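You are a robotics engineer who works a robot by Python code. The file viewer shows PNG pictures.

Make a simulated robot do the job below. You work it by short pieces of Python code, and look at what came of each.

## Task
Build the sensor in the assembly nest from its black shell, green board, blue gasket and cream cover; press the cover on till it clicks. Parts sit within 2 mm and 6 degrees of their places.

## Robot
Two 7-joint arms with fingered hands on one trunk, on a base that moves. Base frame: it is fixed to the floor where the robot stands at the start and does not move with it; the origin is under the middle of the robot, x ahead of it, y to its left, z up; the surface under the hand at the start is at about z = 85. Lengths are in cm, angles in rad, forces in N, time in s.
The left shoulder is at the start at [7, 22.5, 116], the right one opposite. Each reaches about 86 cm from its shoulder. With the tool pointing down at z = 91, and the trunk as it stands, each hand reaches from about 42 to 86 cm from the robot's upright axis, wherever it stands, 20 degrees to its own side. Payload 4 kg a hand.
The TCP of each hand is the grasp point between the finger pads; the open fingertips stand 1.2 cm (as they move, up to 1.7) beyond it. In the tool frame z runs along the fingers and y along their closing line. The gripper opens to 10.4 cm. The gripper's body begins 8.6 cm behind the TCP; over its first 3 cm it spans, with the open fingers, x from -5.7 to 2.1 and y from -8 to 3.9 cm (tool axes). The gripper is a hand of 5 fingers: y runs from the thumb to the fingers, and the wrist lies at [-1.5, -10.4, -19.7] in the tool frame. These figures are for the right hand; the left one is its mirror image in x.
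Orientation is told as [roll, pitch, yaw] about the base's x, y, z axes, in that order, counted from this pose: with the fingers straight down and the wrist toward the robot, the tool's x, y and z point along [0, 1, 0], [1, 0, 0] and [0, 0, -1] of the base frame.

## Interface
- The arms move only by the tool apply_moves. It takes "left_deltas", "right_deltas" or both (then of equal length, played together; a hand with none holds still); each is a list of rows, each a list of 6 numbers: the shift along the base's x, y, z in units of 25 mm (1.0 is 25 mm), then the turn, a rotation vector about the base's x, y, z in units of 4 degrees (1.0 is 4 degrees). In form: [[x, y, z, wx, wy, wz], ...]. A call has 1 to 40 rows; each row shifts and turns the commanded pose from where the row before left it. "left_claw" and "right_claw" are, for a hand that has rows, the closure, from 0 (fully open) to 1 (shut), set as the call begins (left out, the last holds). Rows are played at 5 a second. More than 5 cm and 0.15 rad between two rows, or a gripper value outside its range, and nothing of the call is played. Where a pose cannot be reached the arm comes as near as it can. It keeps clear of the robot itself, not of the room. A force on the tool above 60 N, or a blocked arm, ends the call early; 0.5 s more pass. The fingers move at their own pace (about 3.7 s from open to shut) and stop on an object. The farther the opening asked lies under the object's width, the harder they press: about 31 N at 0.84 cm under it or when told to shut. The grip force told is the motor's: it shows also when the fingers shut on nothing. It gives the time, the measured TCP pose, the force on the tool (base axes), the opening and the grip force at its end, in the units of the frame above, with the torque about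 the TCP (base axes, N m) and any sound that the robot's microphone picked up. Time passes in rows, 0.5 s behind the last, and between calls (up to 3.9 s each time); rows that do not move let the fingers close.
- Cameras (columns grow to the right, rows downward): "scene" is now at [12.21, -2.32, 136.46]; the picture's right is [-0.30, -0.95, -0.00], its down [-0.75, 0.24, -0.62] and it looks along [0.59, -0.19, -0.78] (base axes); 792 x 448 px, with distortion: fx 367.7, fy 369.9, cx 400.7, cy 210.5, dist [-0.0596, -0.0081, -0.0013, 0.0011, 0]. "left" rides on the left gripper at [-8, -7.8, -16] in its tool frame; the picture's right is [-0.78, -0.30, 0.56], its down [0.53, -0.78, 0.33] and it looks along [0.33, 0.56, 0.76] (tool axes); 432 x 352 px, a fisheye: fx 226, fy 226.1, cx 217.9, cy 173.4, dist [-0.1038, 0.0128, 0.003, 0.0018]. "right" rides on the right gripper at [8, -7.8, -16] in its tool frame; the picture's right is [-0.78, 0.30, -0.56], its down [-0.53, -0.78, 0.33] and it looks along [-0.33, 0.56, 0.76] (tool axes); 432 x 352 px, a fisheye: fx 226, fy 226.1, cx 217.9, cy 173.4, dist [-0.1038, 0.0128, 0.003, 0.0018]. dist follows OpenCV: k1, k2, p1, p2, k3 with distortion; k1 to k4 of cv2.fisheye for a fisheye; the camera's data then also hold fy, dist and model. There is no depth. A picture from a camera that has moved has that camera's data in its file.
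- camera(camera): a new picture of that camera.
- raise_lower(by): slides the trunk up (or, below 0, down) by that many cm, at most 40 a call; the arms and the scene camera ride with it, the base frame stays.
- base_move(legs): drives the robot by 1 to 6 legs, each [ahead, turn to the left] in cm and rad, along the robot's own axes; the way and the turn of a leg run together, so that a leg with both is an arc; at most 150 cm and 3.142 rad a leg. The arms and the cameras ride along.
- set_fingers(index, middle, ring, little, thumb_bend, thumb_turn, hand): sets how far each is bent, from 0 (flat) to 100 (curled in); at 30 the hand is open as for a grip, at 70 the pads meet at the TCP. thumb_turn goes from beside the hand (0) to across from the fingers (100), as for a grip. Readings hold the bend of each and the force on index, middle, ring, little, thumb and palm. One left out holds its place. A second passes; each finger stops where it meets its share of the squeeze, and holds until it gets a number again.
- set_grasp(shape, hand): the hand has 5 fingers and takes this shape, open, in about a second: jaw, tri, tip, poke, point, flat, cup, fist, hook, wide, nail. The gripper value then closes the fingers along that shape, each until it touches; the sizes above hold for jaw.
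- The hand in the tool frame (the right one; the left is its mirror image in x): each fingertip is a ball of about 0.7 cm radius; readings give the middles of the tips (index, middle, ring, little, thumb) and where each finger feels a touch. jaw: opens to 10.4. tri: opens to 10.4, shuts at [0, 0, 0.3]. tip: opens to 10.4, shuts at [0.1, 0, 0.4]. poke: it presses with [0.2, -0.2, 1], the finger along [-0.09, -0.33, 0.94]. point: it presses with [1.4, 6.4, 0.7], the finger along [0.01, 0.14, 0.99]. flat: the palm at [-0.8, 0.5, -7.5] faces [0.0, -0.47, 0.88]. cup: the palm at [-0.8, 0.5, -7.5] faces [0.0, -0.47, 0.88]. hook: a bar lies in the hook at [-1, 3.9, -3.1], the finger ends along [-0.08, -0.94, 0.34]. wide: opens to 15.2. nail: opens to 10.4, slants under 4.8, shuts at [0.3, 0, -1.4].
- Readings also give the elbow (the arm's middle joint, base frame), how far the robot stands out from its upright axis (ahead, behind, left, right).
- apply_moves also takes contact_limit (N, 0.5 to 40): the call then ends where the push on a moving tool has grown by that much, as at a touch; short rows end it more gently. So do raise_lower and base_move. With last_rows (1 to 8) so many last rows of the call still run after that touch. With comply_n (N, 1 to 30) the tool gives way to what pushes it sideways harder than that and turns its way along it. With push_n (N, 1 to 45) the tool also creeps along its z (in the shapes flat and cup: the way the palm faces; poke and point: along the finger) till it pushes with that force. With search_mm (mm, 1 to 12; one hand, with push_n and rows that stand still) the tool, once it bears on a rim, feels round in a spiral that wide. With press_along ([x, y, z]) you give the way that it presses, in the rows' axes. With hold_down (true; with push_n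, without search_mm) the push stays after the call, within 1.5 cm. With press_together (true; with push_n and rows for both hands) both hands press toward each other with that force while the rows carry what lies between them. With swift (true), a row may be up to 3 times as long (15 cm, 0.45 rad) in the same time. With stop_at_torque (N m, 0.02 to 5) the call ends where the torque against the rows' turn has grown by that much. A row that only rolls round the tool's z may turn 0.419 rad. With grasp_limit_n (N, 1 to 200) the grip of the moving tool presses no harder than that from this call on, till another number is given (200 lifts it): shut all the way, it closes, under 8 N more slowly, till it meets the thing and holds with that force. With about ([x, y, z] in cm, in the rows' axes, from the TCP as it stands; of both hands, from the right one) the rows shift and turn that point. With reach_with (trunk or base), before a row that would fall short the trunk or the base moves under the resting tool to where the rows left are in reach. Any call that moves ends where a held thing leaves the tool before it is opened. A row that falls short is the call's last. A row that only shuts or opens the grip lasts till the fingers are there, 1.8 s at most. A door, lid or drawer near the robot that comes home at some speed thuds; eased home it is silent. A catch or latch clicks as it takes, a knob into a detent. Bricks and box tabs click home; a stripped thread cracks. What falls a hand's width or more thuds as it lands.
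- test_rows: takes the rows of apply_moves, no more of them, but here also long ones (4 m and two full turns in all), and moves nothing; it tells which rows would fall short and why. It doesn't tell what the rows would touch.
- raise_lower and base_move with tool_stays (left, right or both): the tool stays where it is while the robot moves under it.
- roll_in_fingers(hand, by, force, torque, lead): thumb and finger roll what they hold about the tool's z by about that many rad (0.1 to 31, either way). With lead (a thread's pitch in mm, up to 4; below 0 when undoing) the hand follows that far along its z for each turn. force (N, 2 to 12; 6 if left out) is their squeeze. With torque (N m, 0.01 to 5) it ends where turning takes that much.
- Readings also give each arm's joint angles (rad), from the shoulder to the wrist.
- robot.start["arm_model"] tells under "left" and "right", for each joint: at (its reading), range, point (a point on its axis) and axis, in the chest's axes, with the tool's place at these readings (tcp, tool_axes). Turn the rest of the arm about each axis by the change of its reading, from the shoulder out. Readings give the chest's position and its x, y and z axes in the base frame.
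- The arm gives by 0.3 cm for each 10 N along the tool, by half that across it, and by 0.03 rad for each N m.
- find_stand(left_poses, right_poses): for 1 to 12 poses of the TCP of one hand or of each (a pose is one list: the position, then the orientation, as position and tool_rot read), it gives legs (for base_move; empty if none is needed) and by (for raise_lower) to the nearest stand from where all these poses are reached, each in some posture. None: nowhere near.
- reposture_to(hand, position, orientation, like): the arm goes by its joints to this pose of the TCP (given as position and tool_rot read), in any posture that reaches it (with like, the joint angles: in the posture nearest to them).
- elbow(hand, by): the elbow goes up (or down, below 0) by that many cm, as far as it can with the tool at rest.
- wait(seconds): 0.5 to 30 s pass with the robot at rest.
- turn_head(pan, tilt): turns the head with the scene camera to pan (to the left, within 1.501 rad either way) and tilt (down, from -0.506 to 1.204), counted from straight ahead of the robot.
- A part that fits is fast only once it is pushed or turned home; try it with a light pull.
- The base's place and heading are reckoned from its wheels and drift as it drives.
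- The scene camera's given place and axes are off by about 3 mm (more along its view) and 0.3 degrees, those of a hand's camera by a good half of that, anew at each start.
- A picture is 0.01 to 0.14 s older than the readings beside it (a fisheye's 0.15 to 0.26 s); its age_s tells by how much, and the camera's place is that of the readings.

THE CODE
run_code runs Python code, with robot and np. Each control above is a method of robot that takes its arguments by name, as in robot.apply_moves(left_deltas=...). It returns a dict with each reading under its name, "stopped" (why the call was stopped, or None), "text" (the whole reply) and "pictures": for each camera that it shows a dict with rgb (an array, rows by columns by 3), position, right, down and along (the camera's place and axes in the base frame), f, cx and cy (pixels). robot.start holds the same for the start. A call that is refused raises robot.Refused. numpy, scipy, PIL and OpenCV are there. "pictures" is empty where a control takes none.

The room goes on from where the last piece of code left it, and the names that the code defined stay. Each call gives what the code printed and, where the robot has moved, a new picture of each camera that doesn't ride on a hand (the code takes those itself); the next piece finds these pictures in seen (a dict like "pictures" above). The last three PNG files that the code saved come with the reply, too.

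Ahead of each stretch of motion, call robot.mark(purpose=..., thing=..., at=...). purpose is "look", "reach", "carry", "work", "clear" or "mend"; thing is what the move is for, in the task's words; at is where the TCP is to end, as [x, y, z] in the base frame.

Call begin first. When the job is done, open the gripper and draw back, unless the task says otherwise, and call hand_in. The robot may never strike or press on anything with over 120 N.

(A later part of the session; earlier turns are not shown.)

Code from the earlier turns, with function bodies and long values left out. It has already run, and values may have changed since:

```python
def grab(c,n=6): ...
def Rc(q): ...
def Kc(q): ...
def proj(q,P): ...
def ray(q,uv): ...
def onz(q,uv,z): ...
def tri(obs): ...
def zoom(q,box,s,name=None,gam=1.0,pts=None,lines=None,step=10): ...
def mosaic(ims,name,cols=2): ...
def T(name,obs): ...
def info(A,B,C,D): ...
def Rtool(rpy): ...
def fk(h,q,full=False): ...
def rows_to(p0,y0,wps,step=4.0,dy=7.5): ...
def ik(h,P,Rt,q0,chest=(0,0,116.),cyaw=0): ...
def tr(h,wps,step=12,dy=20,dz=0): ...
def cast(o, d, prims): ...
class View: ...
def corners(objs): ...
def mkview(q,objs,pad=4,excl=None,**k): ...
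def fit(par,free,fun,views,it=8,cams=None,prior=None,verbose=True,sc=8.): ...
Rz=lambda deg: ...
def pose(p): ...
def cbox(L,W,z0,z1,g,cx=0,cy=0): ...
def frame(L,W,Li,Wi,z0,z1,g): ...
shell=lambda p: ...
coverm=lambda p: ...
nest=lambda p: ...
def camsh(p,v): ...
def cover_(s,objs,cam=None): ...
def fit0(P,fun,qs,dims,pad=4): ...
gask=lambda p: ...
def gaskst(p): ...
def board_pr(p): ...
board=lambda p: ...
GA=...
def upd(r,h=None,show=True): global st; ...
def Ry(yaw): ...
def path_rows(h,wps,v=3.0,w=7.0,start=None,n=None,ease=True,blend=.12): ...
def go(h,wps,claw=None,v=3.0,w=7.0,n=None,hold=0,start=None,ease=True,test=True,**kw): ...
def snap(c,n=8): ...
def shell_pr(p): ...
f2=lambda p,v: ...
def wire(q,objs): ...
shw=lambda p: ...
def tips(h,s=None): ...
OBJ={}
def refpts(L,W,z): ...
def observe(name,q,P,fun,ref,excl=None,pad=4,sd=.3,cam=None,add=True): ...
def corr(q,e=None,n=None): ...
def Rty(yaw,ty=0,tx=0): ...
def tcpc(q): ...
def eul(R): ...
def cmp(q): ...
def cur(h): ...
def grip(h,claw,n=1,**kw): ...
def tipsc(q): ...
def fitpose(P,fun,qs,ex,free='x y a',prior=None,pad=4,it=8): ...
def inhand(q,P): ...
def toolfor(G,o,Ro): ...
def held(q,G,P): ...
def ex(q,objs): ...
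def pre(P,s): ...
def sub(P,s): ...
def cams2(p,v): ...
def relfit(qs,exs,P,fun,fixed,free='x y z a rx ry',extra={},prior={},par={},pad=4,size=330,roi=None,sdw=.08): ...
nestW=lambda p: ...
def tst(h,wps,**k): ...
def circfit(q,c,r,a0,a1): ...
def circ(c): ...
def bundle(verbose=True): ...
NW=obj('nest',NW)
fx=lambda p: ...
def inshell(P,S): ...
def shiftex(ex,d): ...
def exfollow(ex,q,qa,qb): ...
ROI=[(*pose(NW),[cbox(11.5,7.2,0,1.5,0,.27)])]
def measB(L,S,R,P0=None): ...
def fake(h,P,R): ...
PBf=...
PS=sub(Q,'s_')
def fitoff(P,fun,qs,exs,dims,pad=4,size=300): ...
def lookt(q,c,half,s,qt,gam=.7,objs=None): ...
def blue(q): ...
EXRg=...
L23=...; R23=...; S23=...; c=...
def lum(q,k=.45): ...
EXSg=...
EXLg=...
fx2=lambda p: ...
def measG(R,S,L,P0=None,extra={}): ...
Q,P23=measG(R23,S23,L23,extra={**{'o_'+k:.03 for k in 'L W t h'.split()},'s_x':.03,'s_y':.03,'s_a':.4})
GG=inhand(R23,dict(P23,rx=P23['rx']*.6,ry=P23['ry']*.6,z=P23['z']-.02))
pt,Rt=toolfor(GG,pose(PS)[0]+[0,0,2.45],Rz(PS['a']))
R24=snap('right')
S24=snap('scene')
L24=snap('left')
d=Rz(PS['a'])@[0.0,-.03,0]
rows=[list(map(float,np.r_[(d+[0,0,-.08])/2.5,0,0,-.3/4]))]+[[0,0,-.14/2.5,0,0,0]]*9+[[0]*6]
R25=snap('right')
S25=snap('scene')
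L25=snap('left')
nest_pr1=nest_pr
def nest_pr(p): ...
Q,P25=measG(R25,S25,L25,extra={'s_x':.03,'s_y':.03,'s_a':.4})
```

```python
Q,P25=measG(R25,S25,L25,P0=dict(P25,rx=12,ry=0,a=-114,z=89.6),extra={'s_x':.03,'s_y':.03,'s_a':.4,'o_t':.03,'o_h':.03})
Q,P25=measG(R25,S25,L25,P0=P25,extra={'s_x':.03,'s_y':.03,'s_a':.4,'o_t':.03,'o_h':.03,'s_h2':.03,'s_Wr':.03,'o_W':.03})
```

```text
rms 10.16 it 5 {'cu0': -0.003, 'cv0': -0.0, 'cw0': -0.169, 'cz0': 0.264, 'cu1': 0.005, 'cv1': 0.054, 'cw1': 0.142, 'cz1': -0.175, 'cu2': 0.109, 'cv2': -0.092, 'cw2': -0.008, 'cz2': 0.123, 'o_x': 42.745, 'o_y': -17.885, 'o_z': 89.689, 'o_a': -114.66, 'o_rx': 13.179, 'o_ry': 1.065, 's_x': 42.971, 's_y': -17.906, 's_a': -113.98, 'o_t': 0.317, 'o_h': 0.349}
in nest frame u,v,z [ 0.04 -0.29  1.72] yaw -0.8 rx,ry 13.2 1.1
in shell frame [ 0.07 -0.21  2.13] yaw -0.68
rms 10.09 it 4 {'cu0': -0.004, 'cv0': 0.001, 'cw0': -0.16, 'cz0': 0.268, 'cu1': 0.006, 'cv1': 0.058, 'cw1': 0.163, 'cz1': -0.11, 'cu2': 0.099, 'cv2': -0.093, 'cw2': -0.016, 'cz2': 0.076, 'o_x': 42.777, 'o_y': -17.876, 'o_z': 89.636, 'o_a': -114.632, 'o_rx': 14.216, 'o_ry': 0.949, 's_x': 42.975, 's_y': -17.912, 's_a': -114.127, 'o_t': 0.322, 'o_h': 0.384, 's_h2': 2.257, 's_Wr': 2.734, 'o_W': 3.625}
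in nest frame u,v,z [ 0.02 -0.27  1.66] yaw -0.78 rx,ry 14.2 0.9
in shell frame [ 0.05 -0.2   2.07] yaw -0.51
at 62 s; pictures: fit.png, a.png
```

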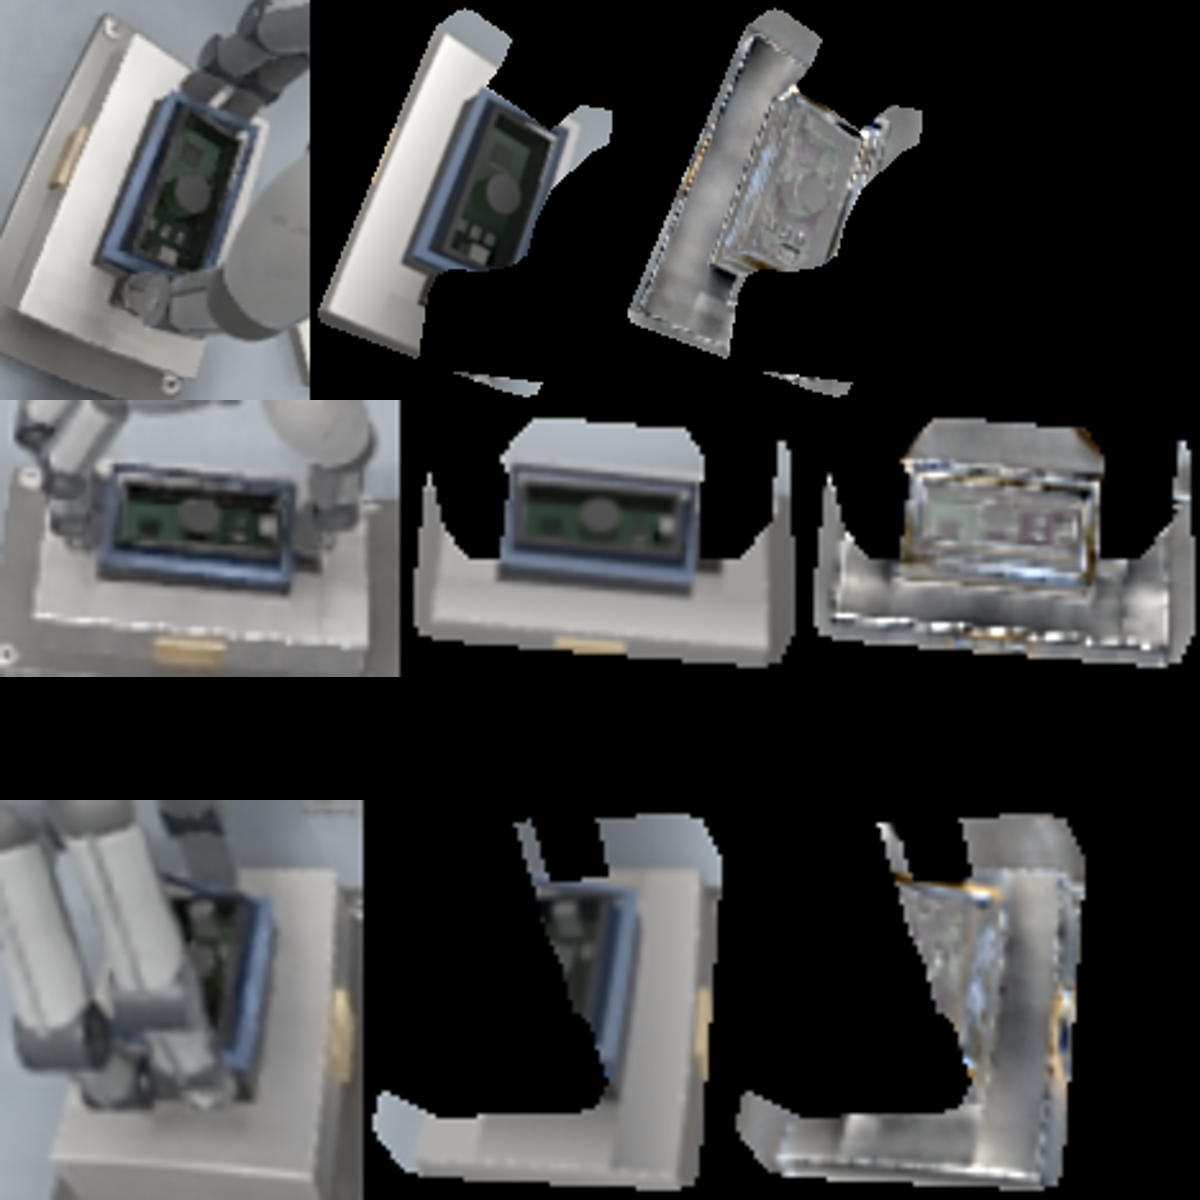

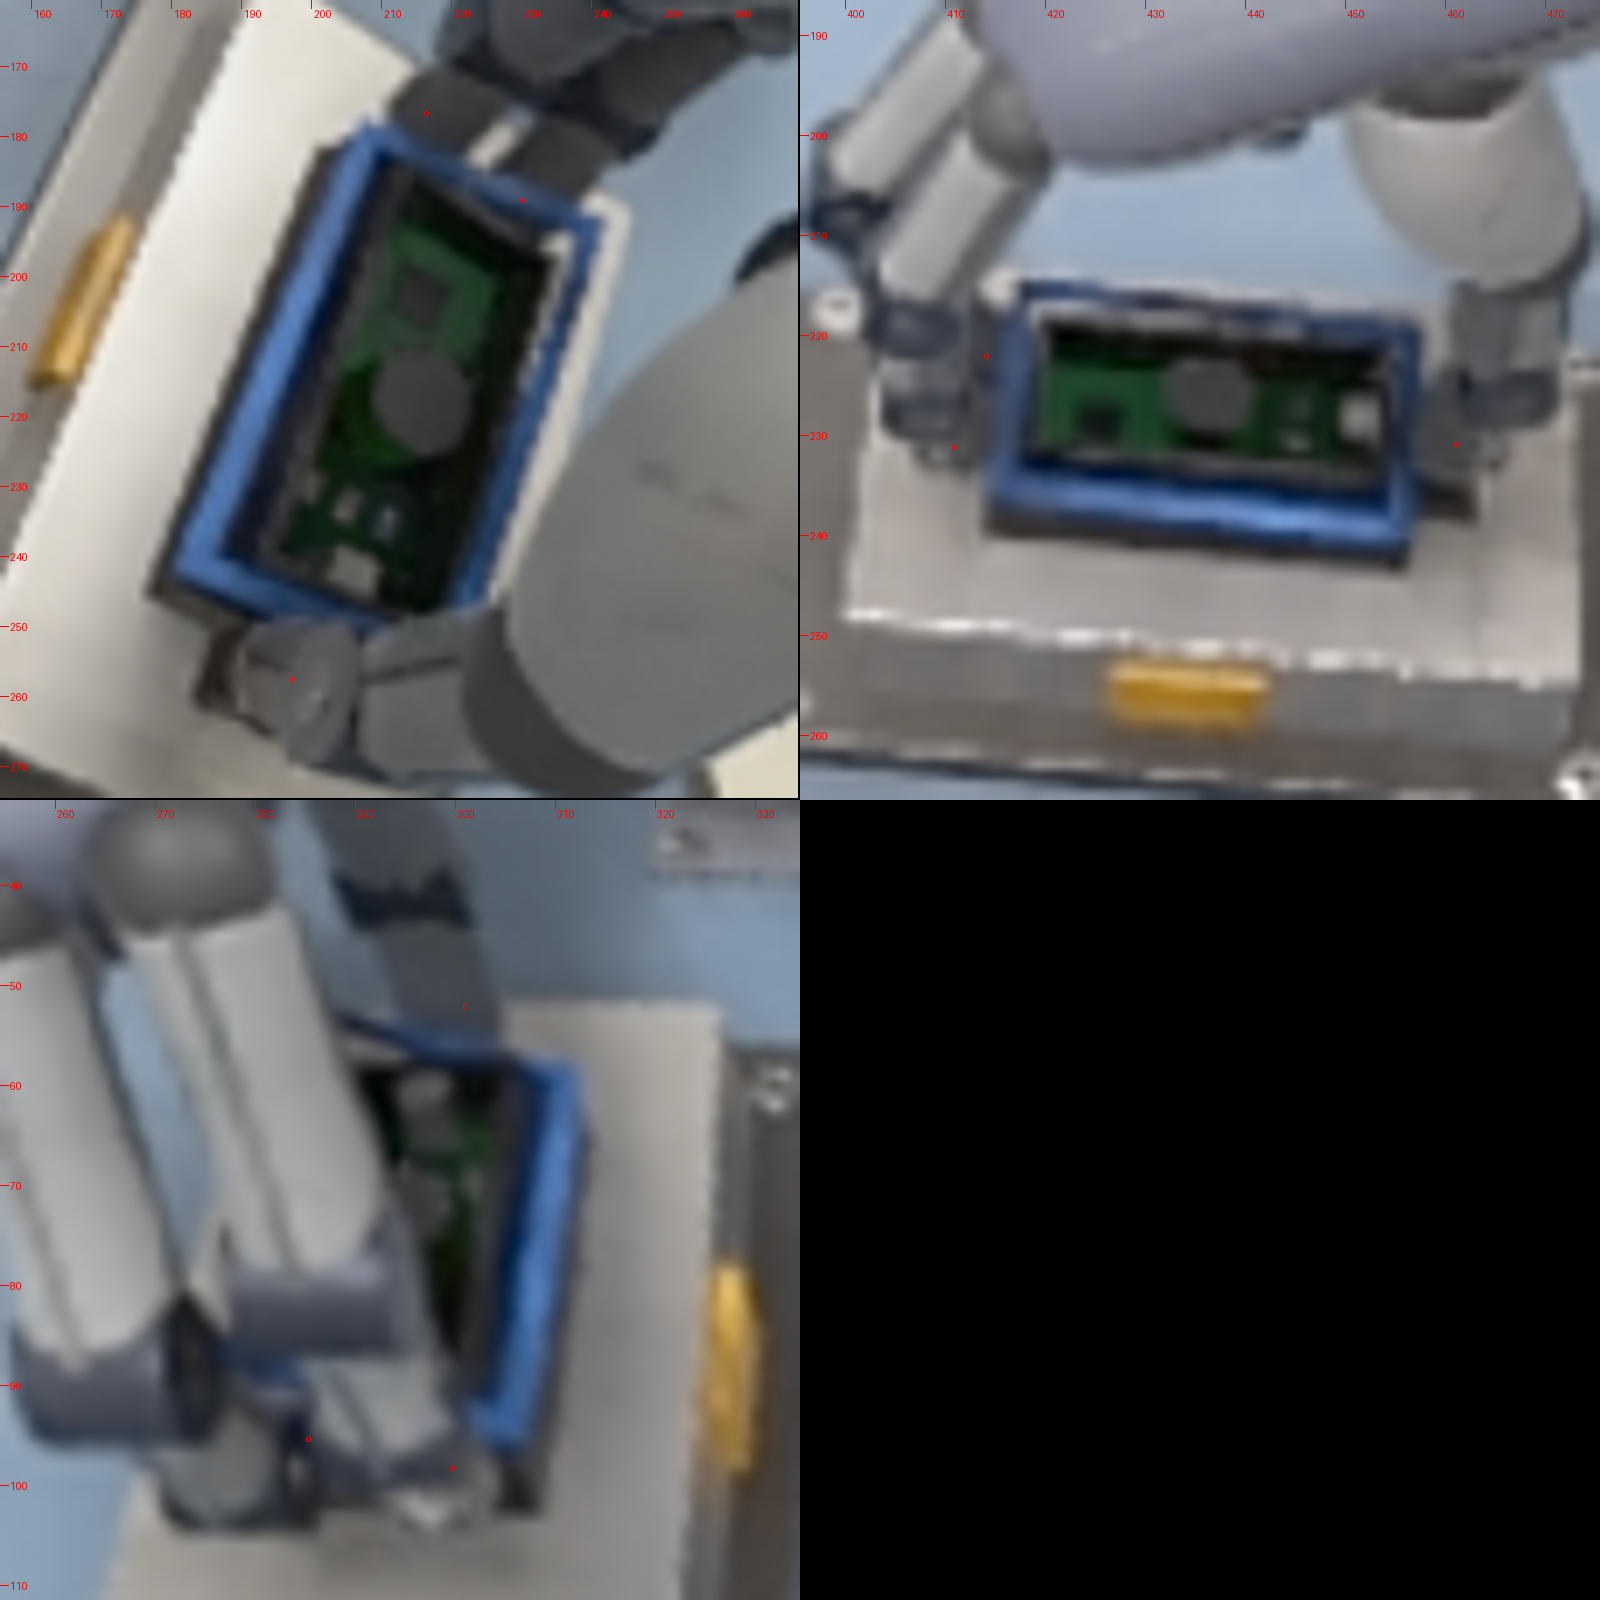

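```python
GA.update(t=.33,h=.33)
PS.update(x=42.99,y=-17.925,a=-114.2)
RS=Rz(PS['a'])
def srow(du=0,dv=0,dz=0,ru=0,rv=0,rz=0): return list(map(float,np.r_[RS@[du,dv,dz]/2.5,RS@[ru,rv,rz]/4]))
robot.mark(purpose='mend',thing='blue gasket',at=[43.1,-17.75,89.5])
rows=[srow(-.02,.13),srow(-.02,.11,0,-1)]+[srow(0,0,0,-3)]*3+[[0]*6]*2
print(robot.test_rows(right_deltas=rows)['text'][:60])
r=upd(robot.apply_moves(right_deltas=rows,contact_limit=2.5),'right')
R26=snap('right');S26=snap('scene');L26=snap('left');cmp(R26)
GG=inhand(R25,P25)
Q,P26=measG(R26,S26,L26,extra={'s_x':.03,'s_y':.03,'s_a':.4})
```

```text
every row is in reach
right fingertips at the last pose, as 
time: 64.2
left_mean force: [-0.11, 0.27, -0.01]
right_position: [43.18, -17.88, 90.08]
right_tool_rot: [0.153, 0.02, 1.126]
right_ft_force: [0.2, 0.2, -0.2]
right_mean force: [0.18, -0.79, 1.87]
right_gripper_width: 5.98
right_gripper_force: 5.1
right_finger forces: [2.6, 2.1, 0.0, 0.0, 4.6, 0.0]
right_fingertips: [[0.93, 3.74, 0.35], [-0.9, 3.4, 0.42], [-2.61, -0.46, -6.4], [-3.67, -0.56, -6.83], [0.03, -4.13, 0.26]]
right_touch: [[0.9, 3.12, 0.42], [-0.89, 3.13, 0.73], -, -, [-0.04, -3.58, 0.32]]
right_joint angles: [1.726, 1.117, -1.97, 2.04, 1.88, -0.74, -0.356]
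right joints allow a turn about the tool's z of: [2.793, -2.967]
chest position: [0.01, -0.02, 116.14]
stopped in row 7 (right hand): the force on the tool changed by as much as was asked; the commanded pose now lies on the row's line, as far along as the tool got
cam [ 43.18 -17.6   90.07] [ 8.94  1.04 64.55] read [ 43.18 -17.88  90.08] [ 8.77  1.15 64.52] fk [ 43.11 -17.74  90.17] [ 8.79  0.98 64.51]
rms 12.28 it 5 {'cu0': -0.007, 'cv0': 0.069, 'cw0': -0.157, 'cz0': 0.203, 'cu1': 0.002, 'cv1': 0.037, 'cw1': 0.145, 'cz1': -0.265, 'cu2': 0.113, 'cv2': -0.001, 'cw2': 0.079, 'cz2': 0.15, 'o_x': 43.047, 'o_y': -17.804, 'o_z': 89.775, 'o_a': -114.697, 'o_rx': 8.254, 'o_ry': 2.637, 's_x': 43.097, 's_y': -17.897, 's_a': -113.968}
in nest frame u,v,z [-0.16 -0.05  1.8 ] yaw -0.84 rx,ry 8.3 2.6
in shell frame [-0.06 -0.08  2.21] yaw -0.73
at 64 s; pictures: scene, fit.png, a.png
```

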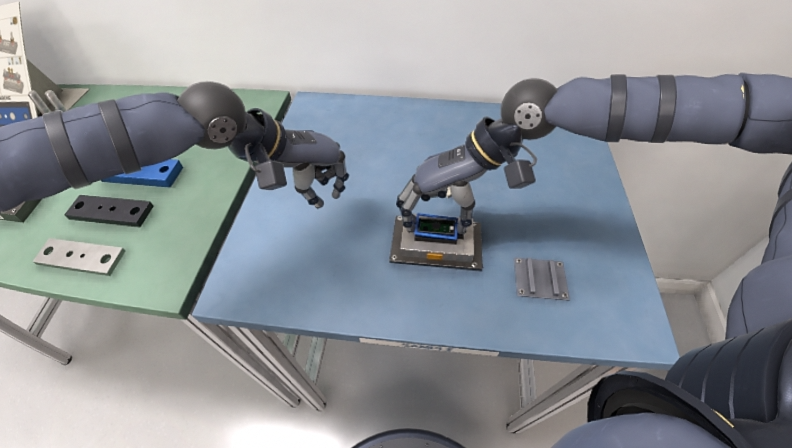

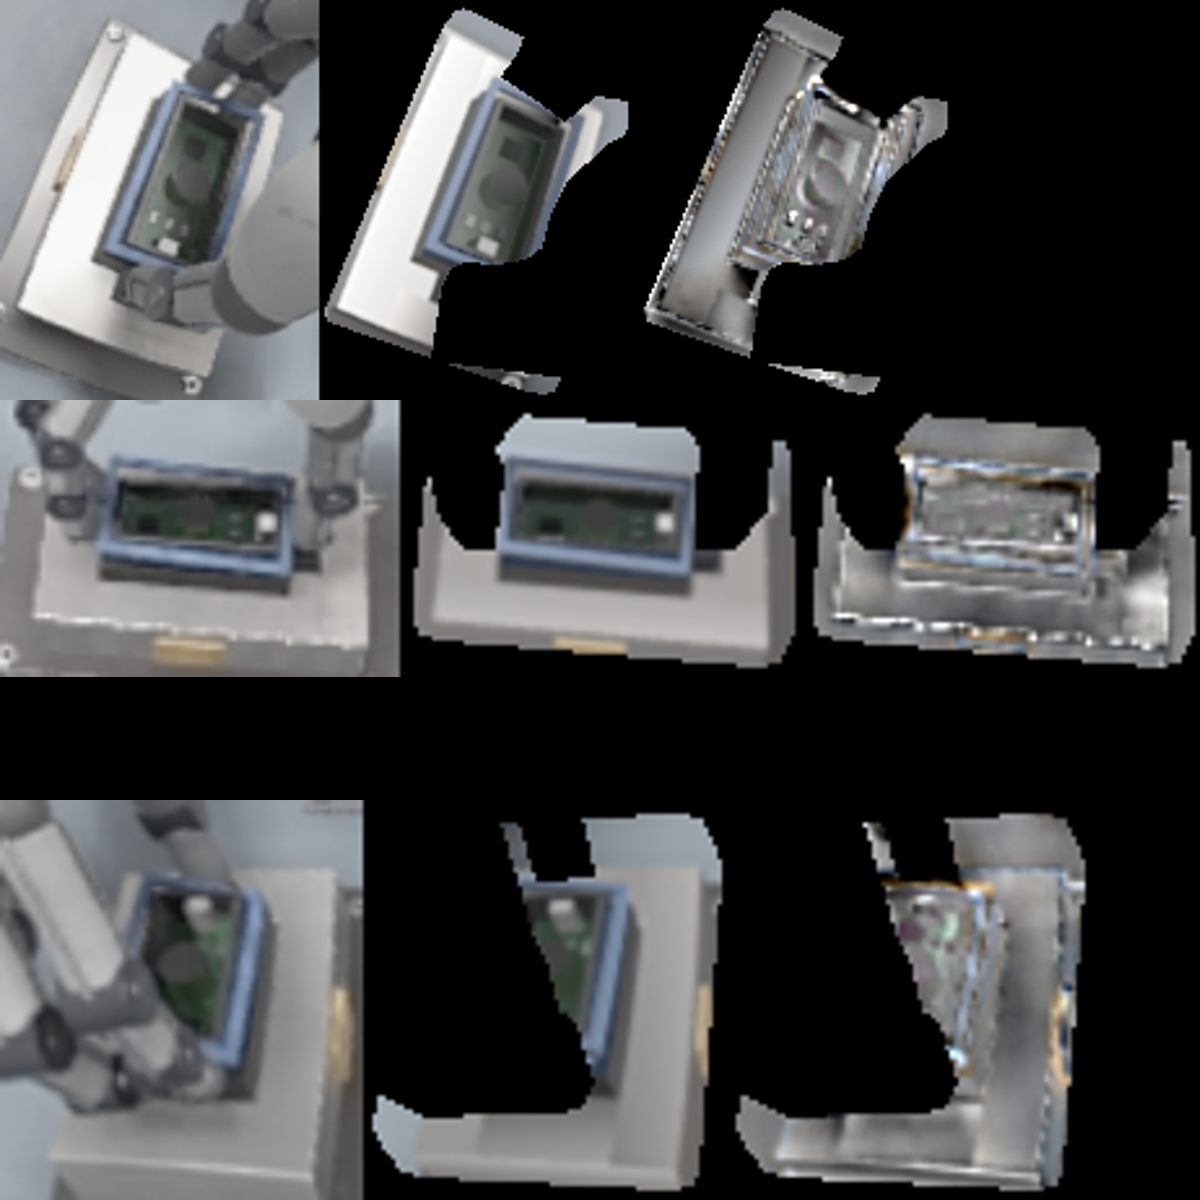

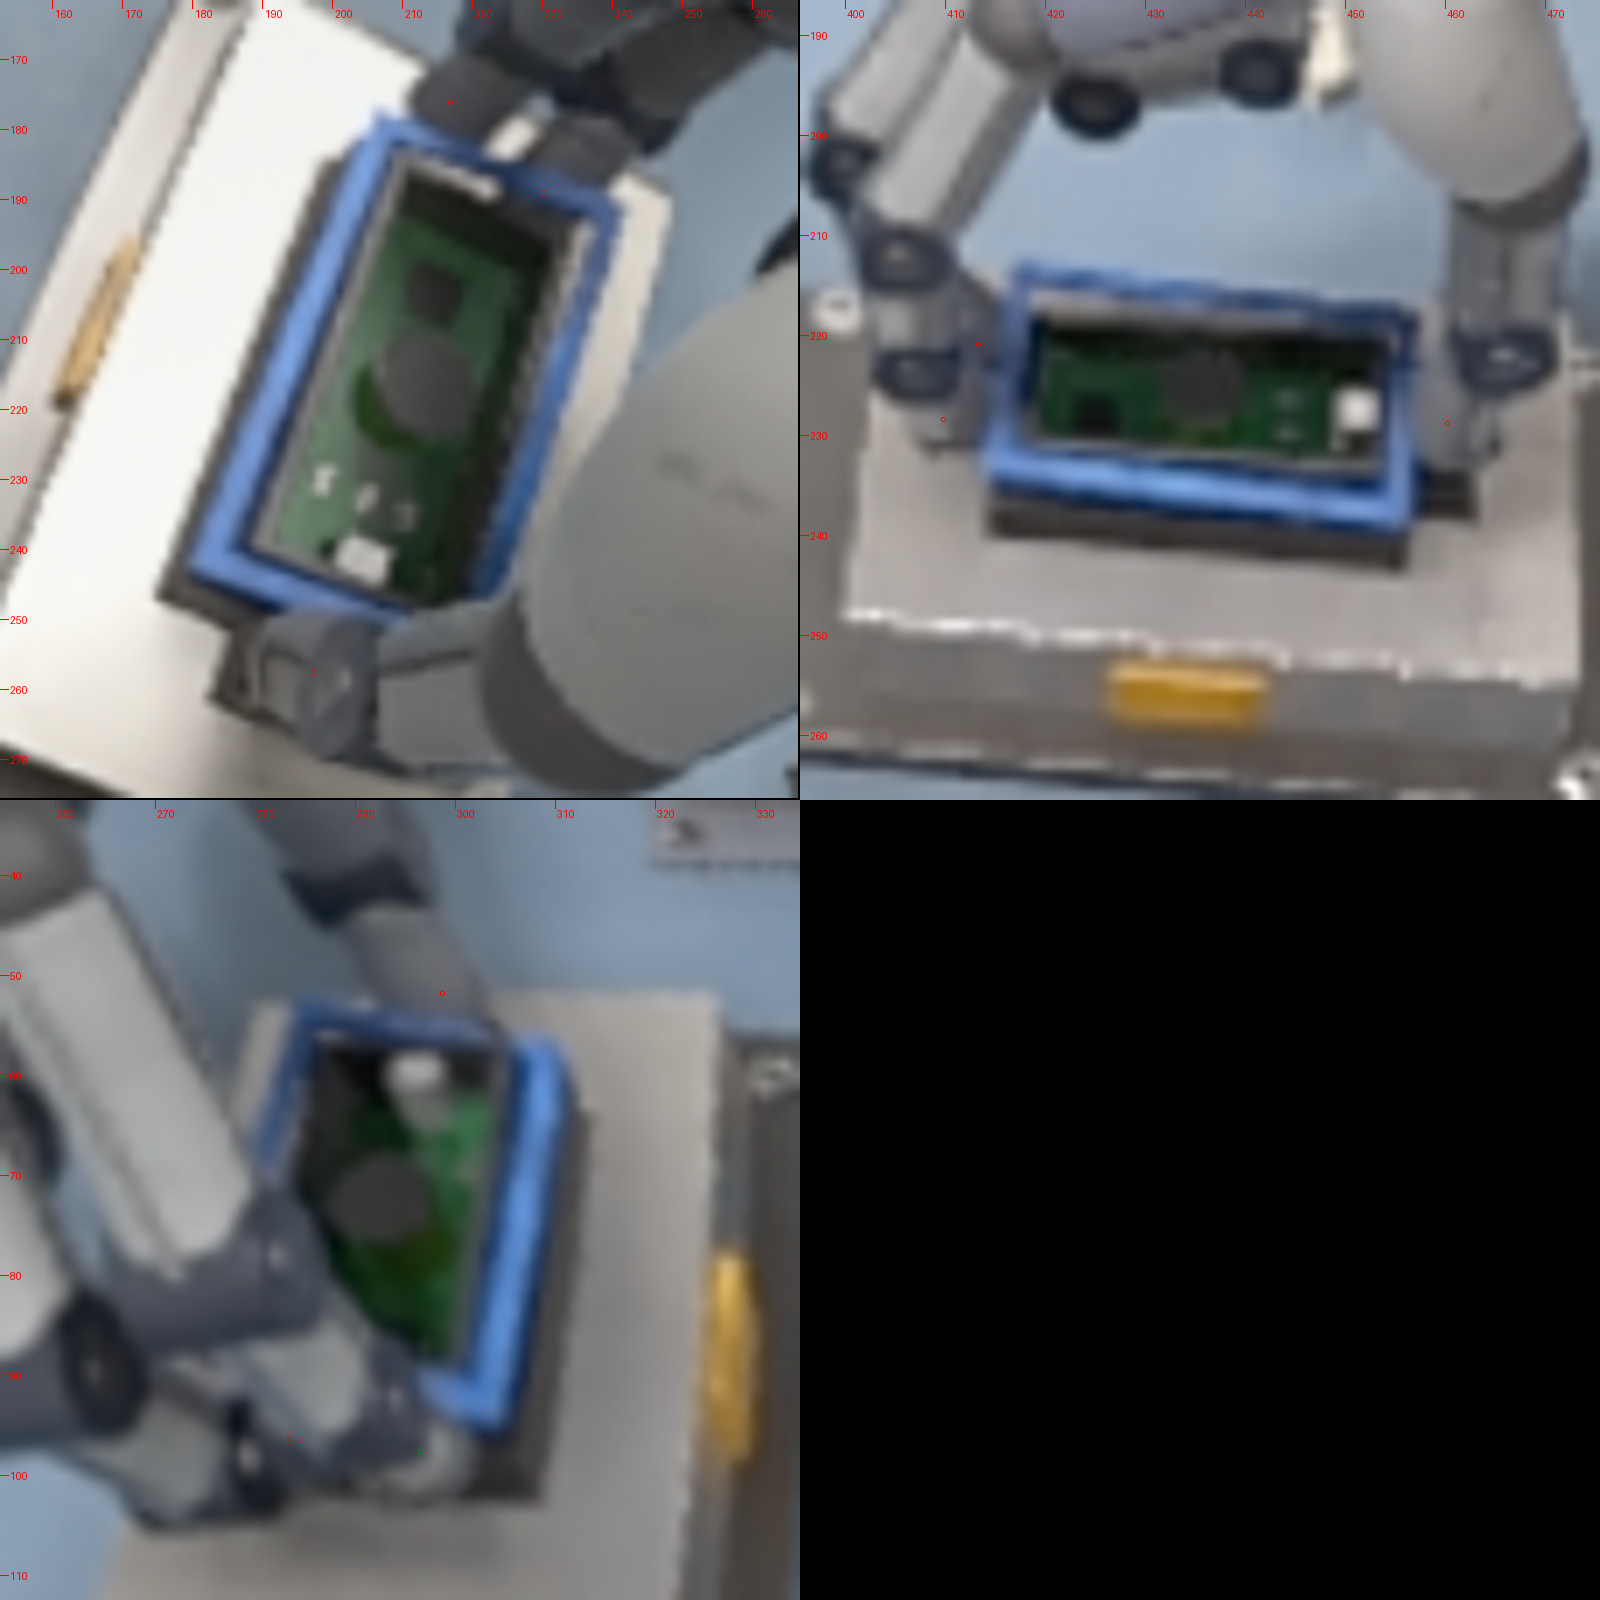

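```python
EXRg=[[(187,258),(190,251),(195,248),(207,251),(219,247),(226,242),(229,229),(236,216),(250,203),(270,192),(300,192),(300,300),(183,285)],[(210,176),(216,168),(220,158),(240,135),(290,125),(320,150),(300,200),(259,203),(259,185),(246,183),(239,188),(224,182)]]
def asm(p):
    s=sub(p,'s_');return nest(NW)+shell(s)+board(dict(PBf,x=s['x']+p.get('bx',0),y=s['y']+p.get('by',0),a=s['a']))
def measG(R,S,L,P0=None,extra={},exs=None):
    Q,P=relfit([lum(R),lum(S),lum(L)],exs or [EXRg,exfollow(EXSg,S,R23,R),EXLg],P0 or held(R,GG,GA),gask,asm,par={**pre(PS,'s_'),'bx':0,'by':0},size=400,roi=ROI,extra={'s_x':.03,'s_y':.03,'s_a':.4,'bx':.04,'by':.04,**extra})
    Sx=sub(Q,'s_');inshell(P,Sx);inshell(Sx,NW)
    o,Ro=pose(P);print('inner bottom corners in shell frame\n',(o+refpts(P['L']-2*P['t'],P['W']-2*P['t'],0)[:4]@Ro.T-pose(Sx)[0])@Rz(Sx['a']),Sx['Lr']/2,Sx['Wr']/2,Sx['h2'])
    return Q,P
EXLg=[[(240,25),(264,34),(265,46),(280,70),(286,74),(288,80),(297,88),(298,94),(303,96),(303,102),(280,106),(262,106),(240,90)],[(278,28),(297,28),(299,44),(305,53),(294,52),(283,42)]]
Q,P26=measG(R26,S26,L26,P0=dict(P26,rx=11))
```

```text
rms 12.55 it 5 {'cu0': -0.006, 'cv0': 0.069, 'cw0': -0.162, 'cz0': 0.242, 'cu1': -0.013, 'cv1': 0.05, 'cw1': 0.15, 'cz1': -0.212, 'cu2': 0.138, 'cv2': -0.028, 'cw2': 0.142, 'cz2': 0.074, 'o_x': 43.101, 'o_y': -17.778, 'o_z': 89.663, 'o_a': -113.946, 'o_rx': 10.552, 'o_ry': 4.443, 's_x': 43.1, 's_y': -17.901, 's_a': -113.714, 'bx': 0.075, 'by': 0.04}
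in nest frame u,v,z [-0.2  -0.01  1.69] yaw -0.09 rx,ry 10.6 4.4
in shell frame [-0.11 -0.05  2.1 ] yaw -0.23
in shell frame [-0.09  0.04 -0.41] yaw 0.14
inner bottom corners in shell frame
 [[ 2.88  1.4   2.14]
 [ 2.83 -1.52  1.6 ]
 [-3.05  1.42  2.6 ]
 [-3.11 -1.5   2.06]] 2.863621629284546 1.3806869841630771 2.262249836979219
at 64 s; pictures: fit.png
```

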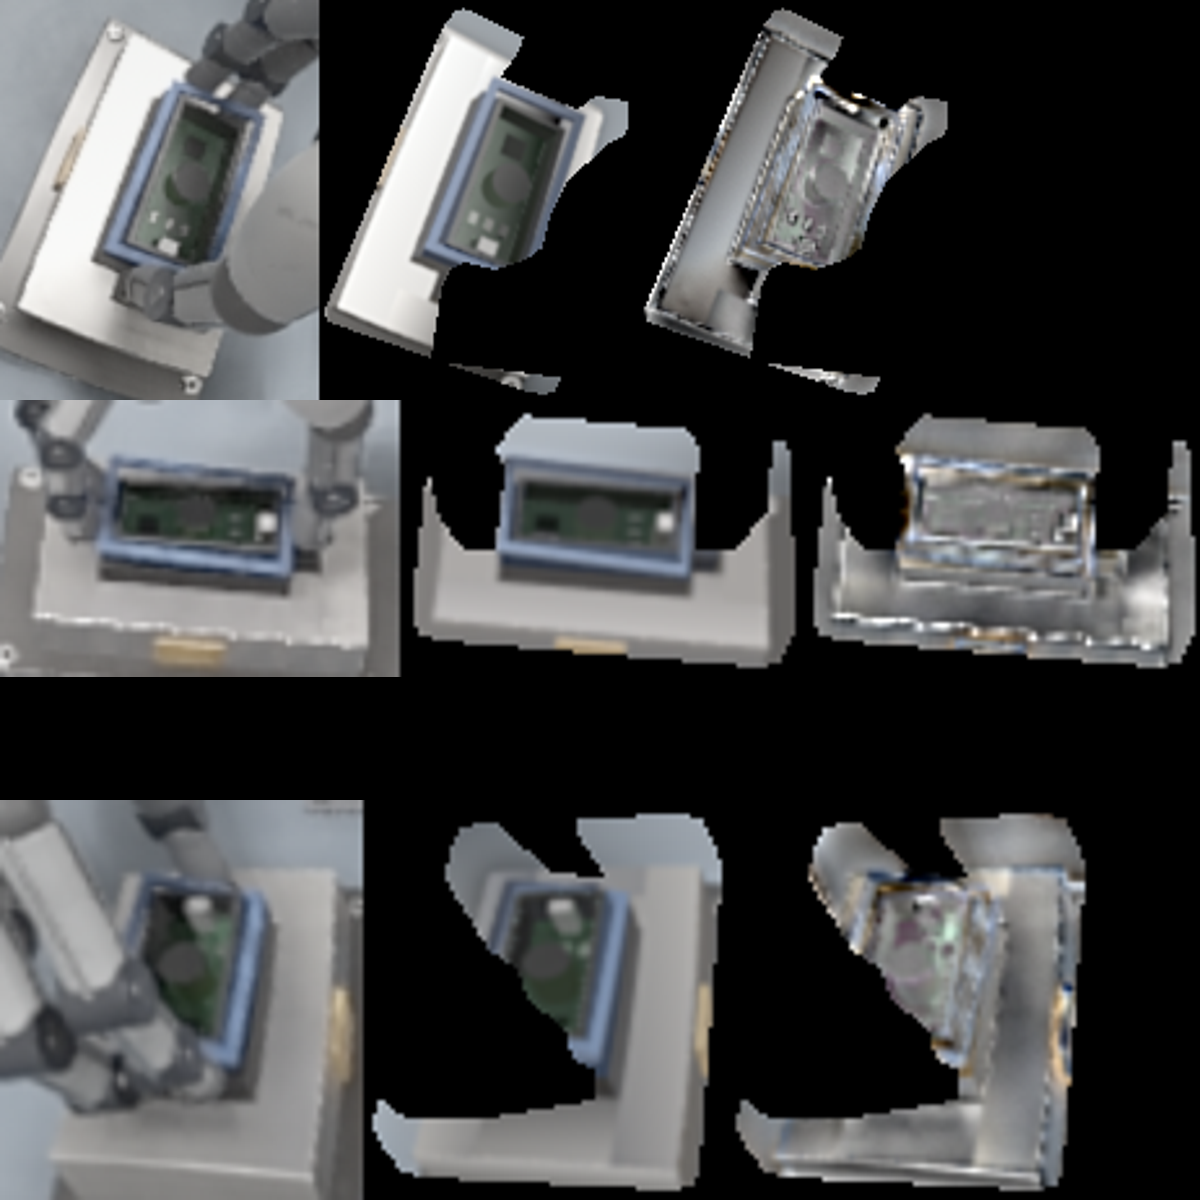

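```python
r=upd(robot.apply_moves(right_deltas=[srow(0,.08,0)]),'right',False)
r=grip('right',.24,n=3)
R27=snap('right');S27=snap('scene');L27=snap('left');cmp(R27)
mosaic([lookt(R27,c,57,7,R27),lookt(S27,c,40,10,R27),lookt(L27,c,40,10,R27)],'a.png')
```

```text
time: 66.4
left_mean force: [0.03, 0.0, -0.18]
right_position: [43.2, -17.87, 90.13]
right_tool_rot: [0.153, 0.021, 1.124]
right_ft_force: [0.7, 1.1, -0.1]
right_mean force: [-0.17, -0.12, 0.33]
right_gripper_width: 7.82
right_gripper_force: 0.2
right_finger forces: [0.0, 0.0, 0.0, 0.1, 0.0, 0.0]
right_fingertips: [[0.87, 4.63, 0.35], [-0.85, 4.56, 0.36], [-2.54, -0.74, -5.45], [-3.69, -0.77, -6.19], [0.01, -4.81, 0.27]]
right_joint angles: [1.724, 1.115, -1.97, 2.035, 1.881, -0.744, -0.358]
right joints allow a turn about the tool's z of: [2.793, -2.967]
chest position: [0.03, -0.01, 116.14]
cam [ 43.35 -17.78  90.07] [ 8.89  1.15 64.51] read [ 43.2  -17.87  90.13] [ 8.77  1.2  64.4 ] fk [ 43.16 -17.85  90.05] [ 8.87  1.25 64.5 ]
at 66 s; pictures: scene, a.png
```

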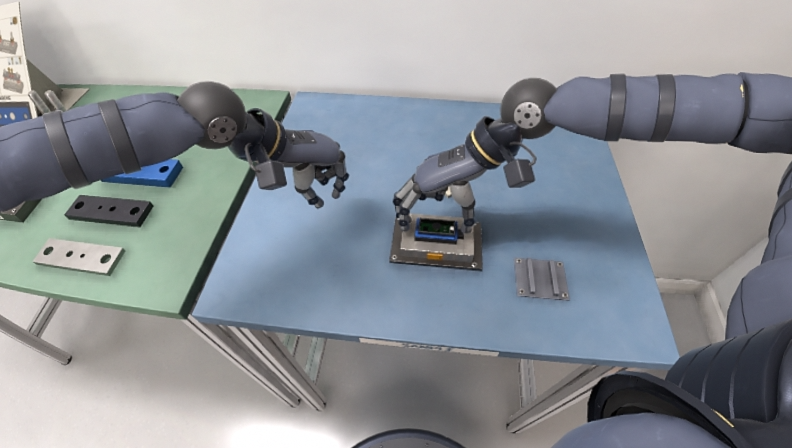

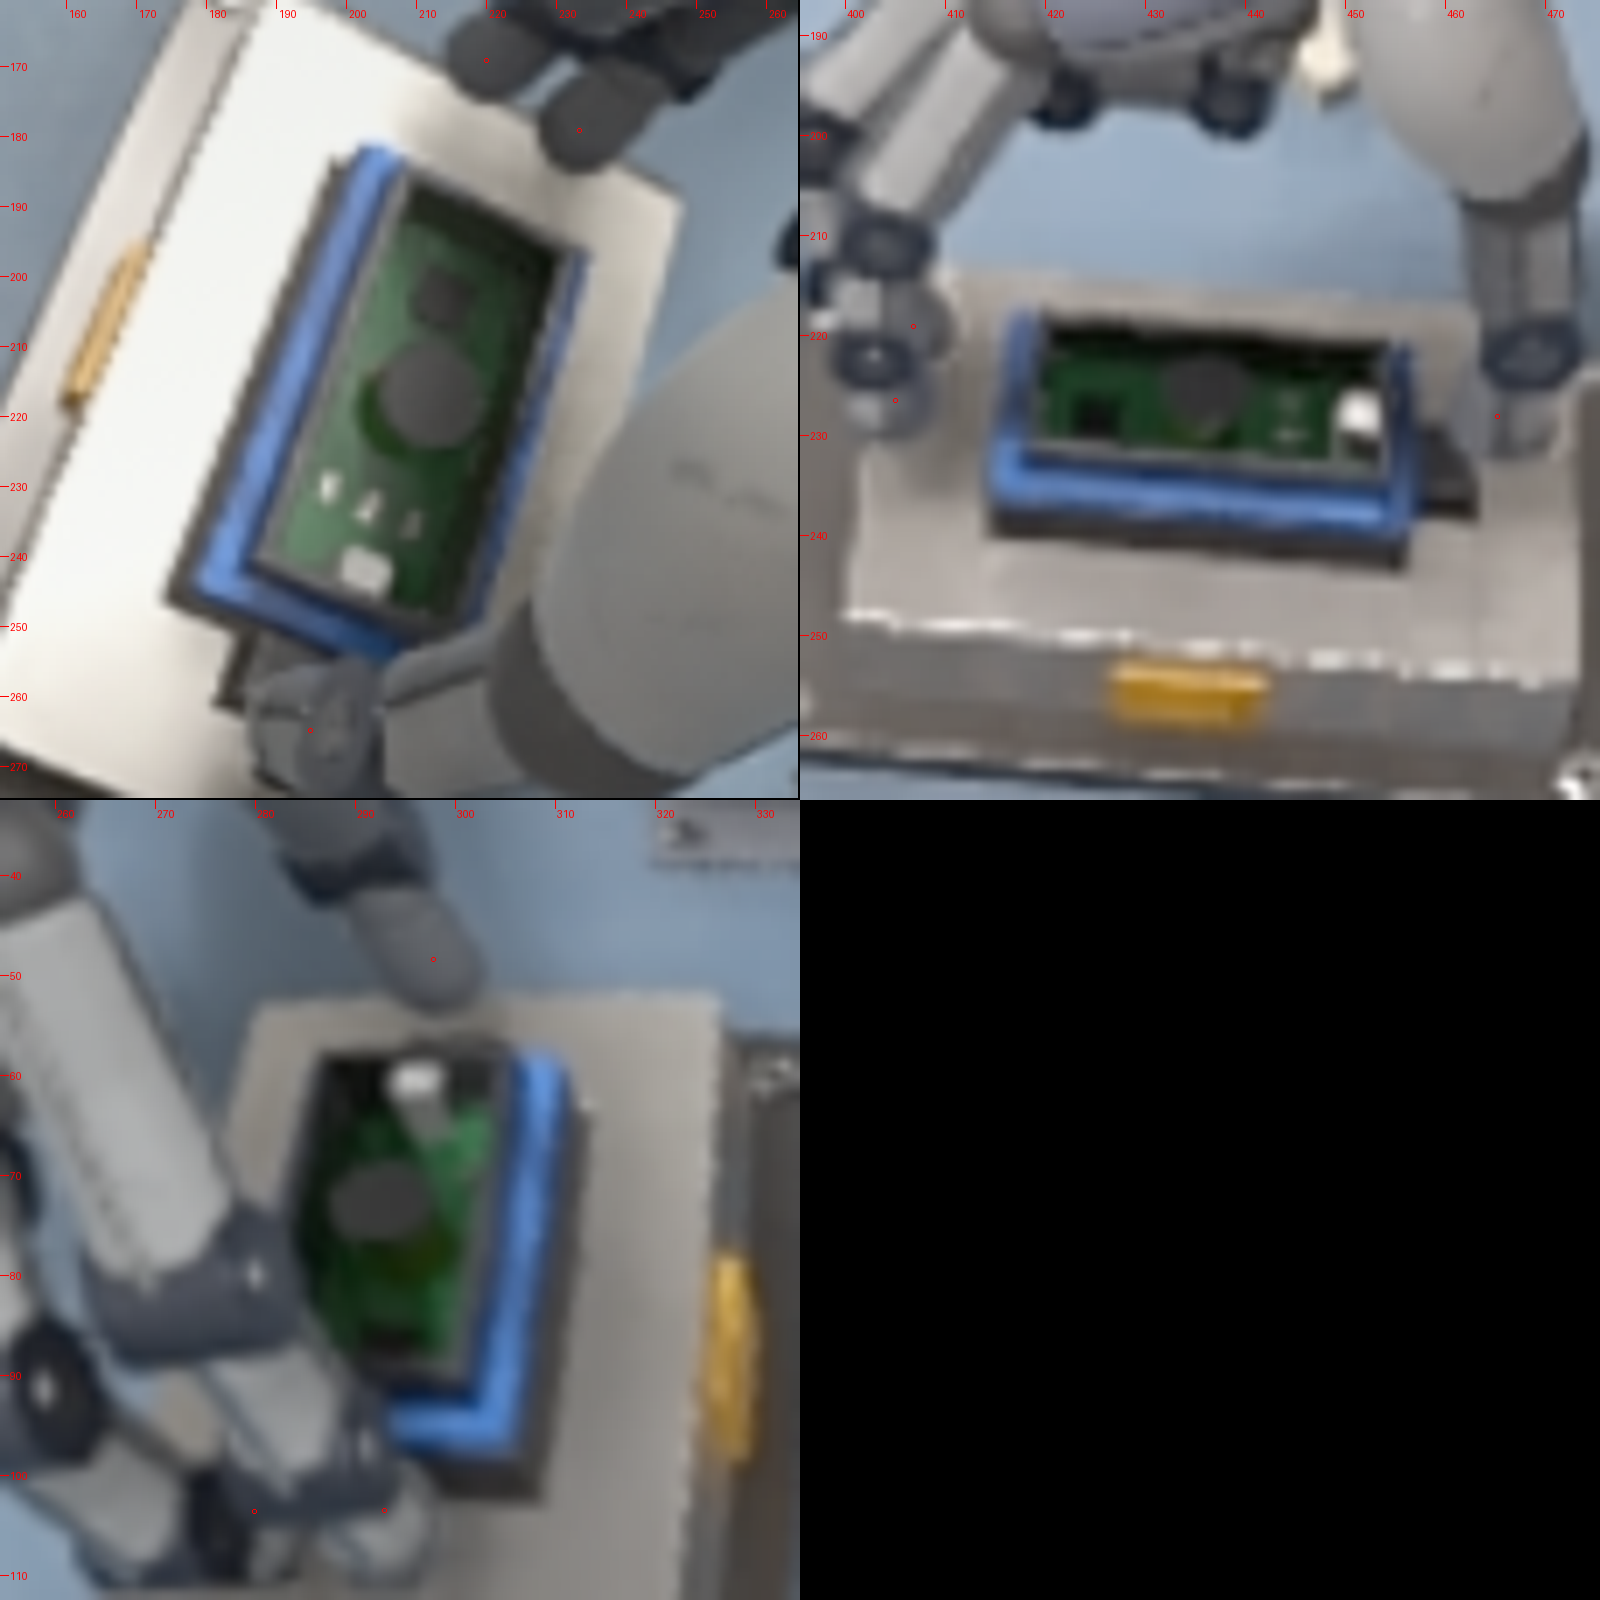

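```python
p,R=tcpc(R27);C=OBJ['cover']
robot.mark(purpose='reach',thing='cream cover',at=[55.1,-24.6,86.25])
r=go('right',[(p+[0,0,2.6],None),((50,-22,92.8),32),((C[0],C[1],90),C[3]+180),((C[0],C[1],87.8),None)],claw=.22,v=2.0,w=6,hold=1)
R28=snap('right');S28=snap('scene');L28=snap('left');cmp(R28)
cc=C[:3]+[0,0,.5]
mosaic([lookt(R28,cc,57,7,R28),lookt(S28,cc,40,10,R28),lookt(S28,c,40,10,R28),lookt(L28,c,40,10,R28)],'a.png')
zoom(L28,(150,0,380,150),6,'b.png')
Q,PGf=relfit([lum(S28),lum(L28)],[None,None],dict(P26,rx=0,ry=0,z=88.9,x=43.1,y=-17.9),gask,asm,par={**pre(sub(Q,'s_'),'s_'),'bx':0,'by':0},size=400,roi=ROI,extra={'s_x':.03,'s_y':.03,'s_a':.4,'bx':.04,'by':.04,'o_h':.03,'s_h1':.03})
PS=sub(Q,'s_');inshell(PGf,PS);inshell(PS,NW)
```

```text
time: 69.7
right_position: [55.06, -24.55, 87.75]
right_tool_rot: [0.003, 0.001, 0.258]
right_ft_force: [0.2, 0.7, -0.8]
right_gripper_width: 8.03
right_gripper_force: 0.1
right_finger forces: [0.1, 0.0, 0.1, 0.0, 0.1, 0.1]
right_fingertips: [[0.89, 4.78, 0.36], [-0.79, 4.84, 0.38], [-2.54, -0.74, -5.45], [-3.66, -0.84, -6.26], [0.0, -4.88, 0.26]]
right_joint angles: [1.723, 1.042, -2.035, 1.934, 0.99, -0.756, 0.93]
right joints allow a turn about the tool's z of: [2.443, -0.349]
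chest position: [0.03, -0.01, 116.12]
cam [ 55.   -24.44  87.68] [ 0.22  0.08 14.91] read [ 55.06 -24.55  87.75] [ 0.17  0.06 14.78] fk [ 54.93 -24.59  87.83] [ 0.23 -0.05 14.79]
rms 8.17 it 3 {'cu0': -0.013, 'cv0': 0.007, 'cw0': 0.02, 'cz0': -0.06, 'cu1': 0.112, 'cv1': -0.103, 'cw1': -0.007, 'cz1': 0.231, 'o_x': 43.127, 'o_y': -17.941, 'o_z': 88.932, 'o_a': -113.722, 'o_rx': 0.058, 'o_ry': 0.424, 's_x': 43.093, 's_y': -17.949, 's_a': -113.906, 'bx': 0.055, 'by': 0.027, 'o_h': 0.314, 's_h1': 1.274}
in nest frame u,v,z [-0.06  0.08  0.96] yaw 0.13 rx,ry 0.1 0.4
in shell frame [-0.02  0.03  1.37] yaw 0.18
in shell frame [-0.04  0.05 -0.41] yaw -0.05
at 70 s; pictures: scene, a.png, b.png, fit.png
```

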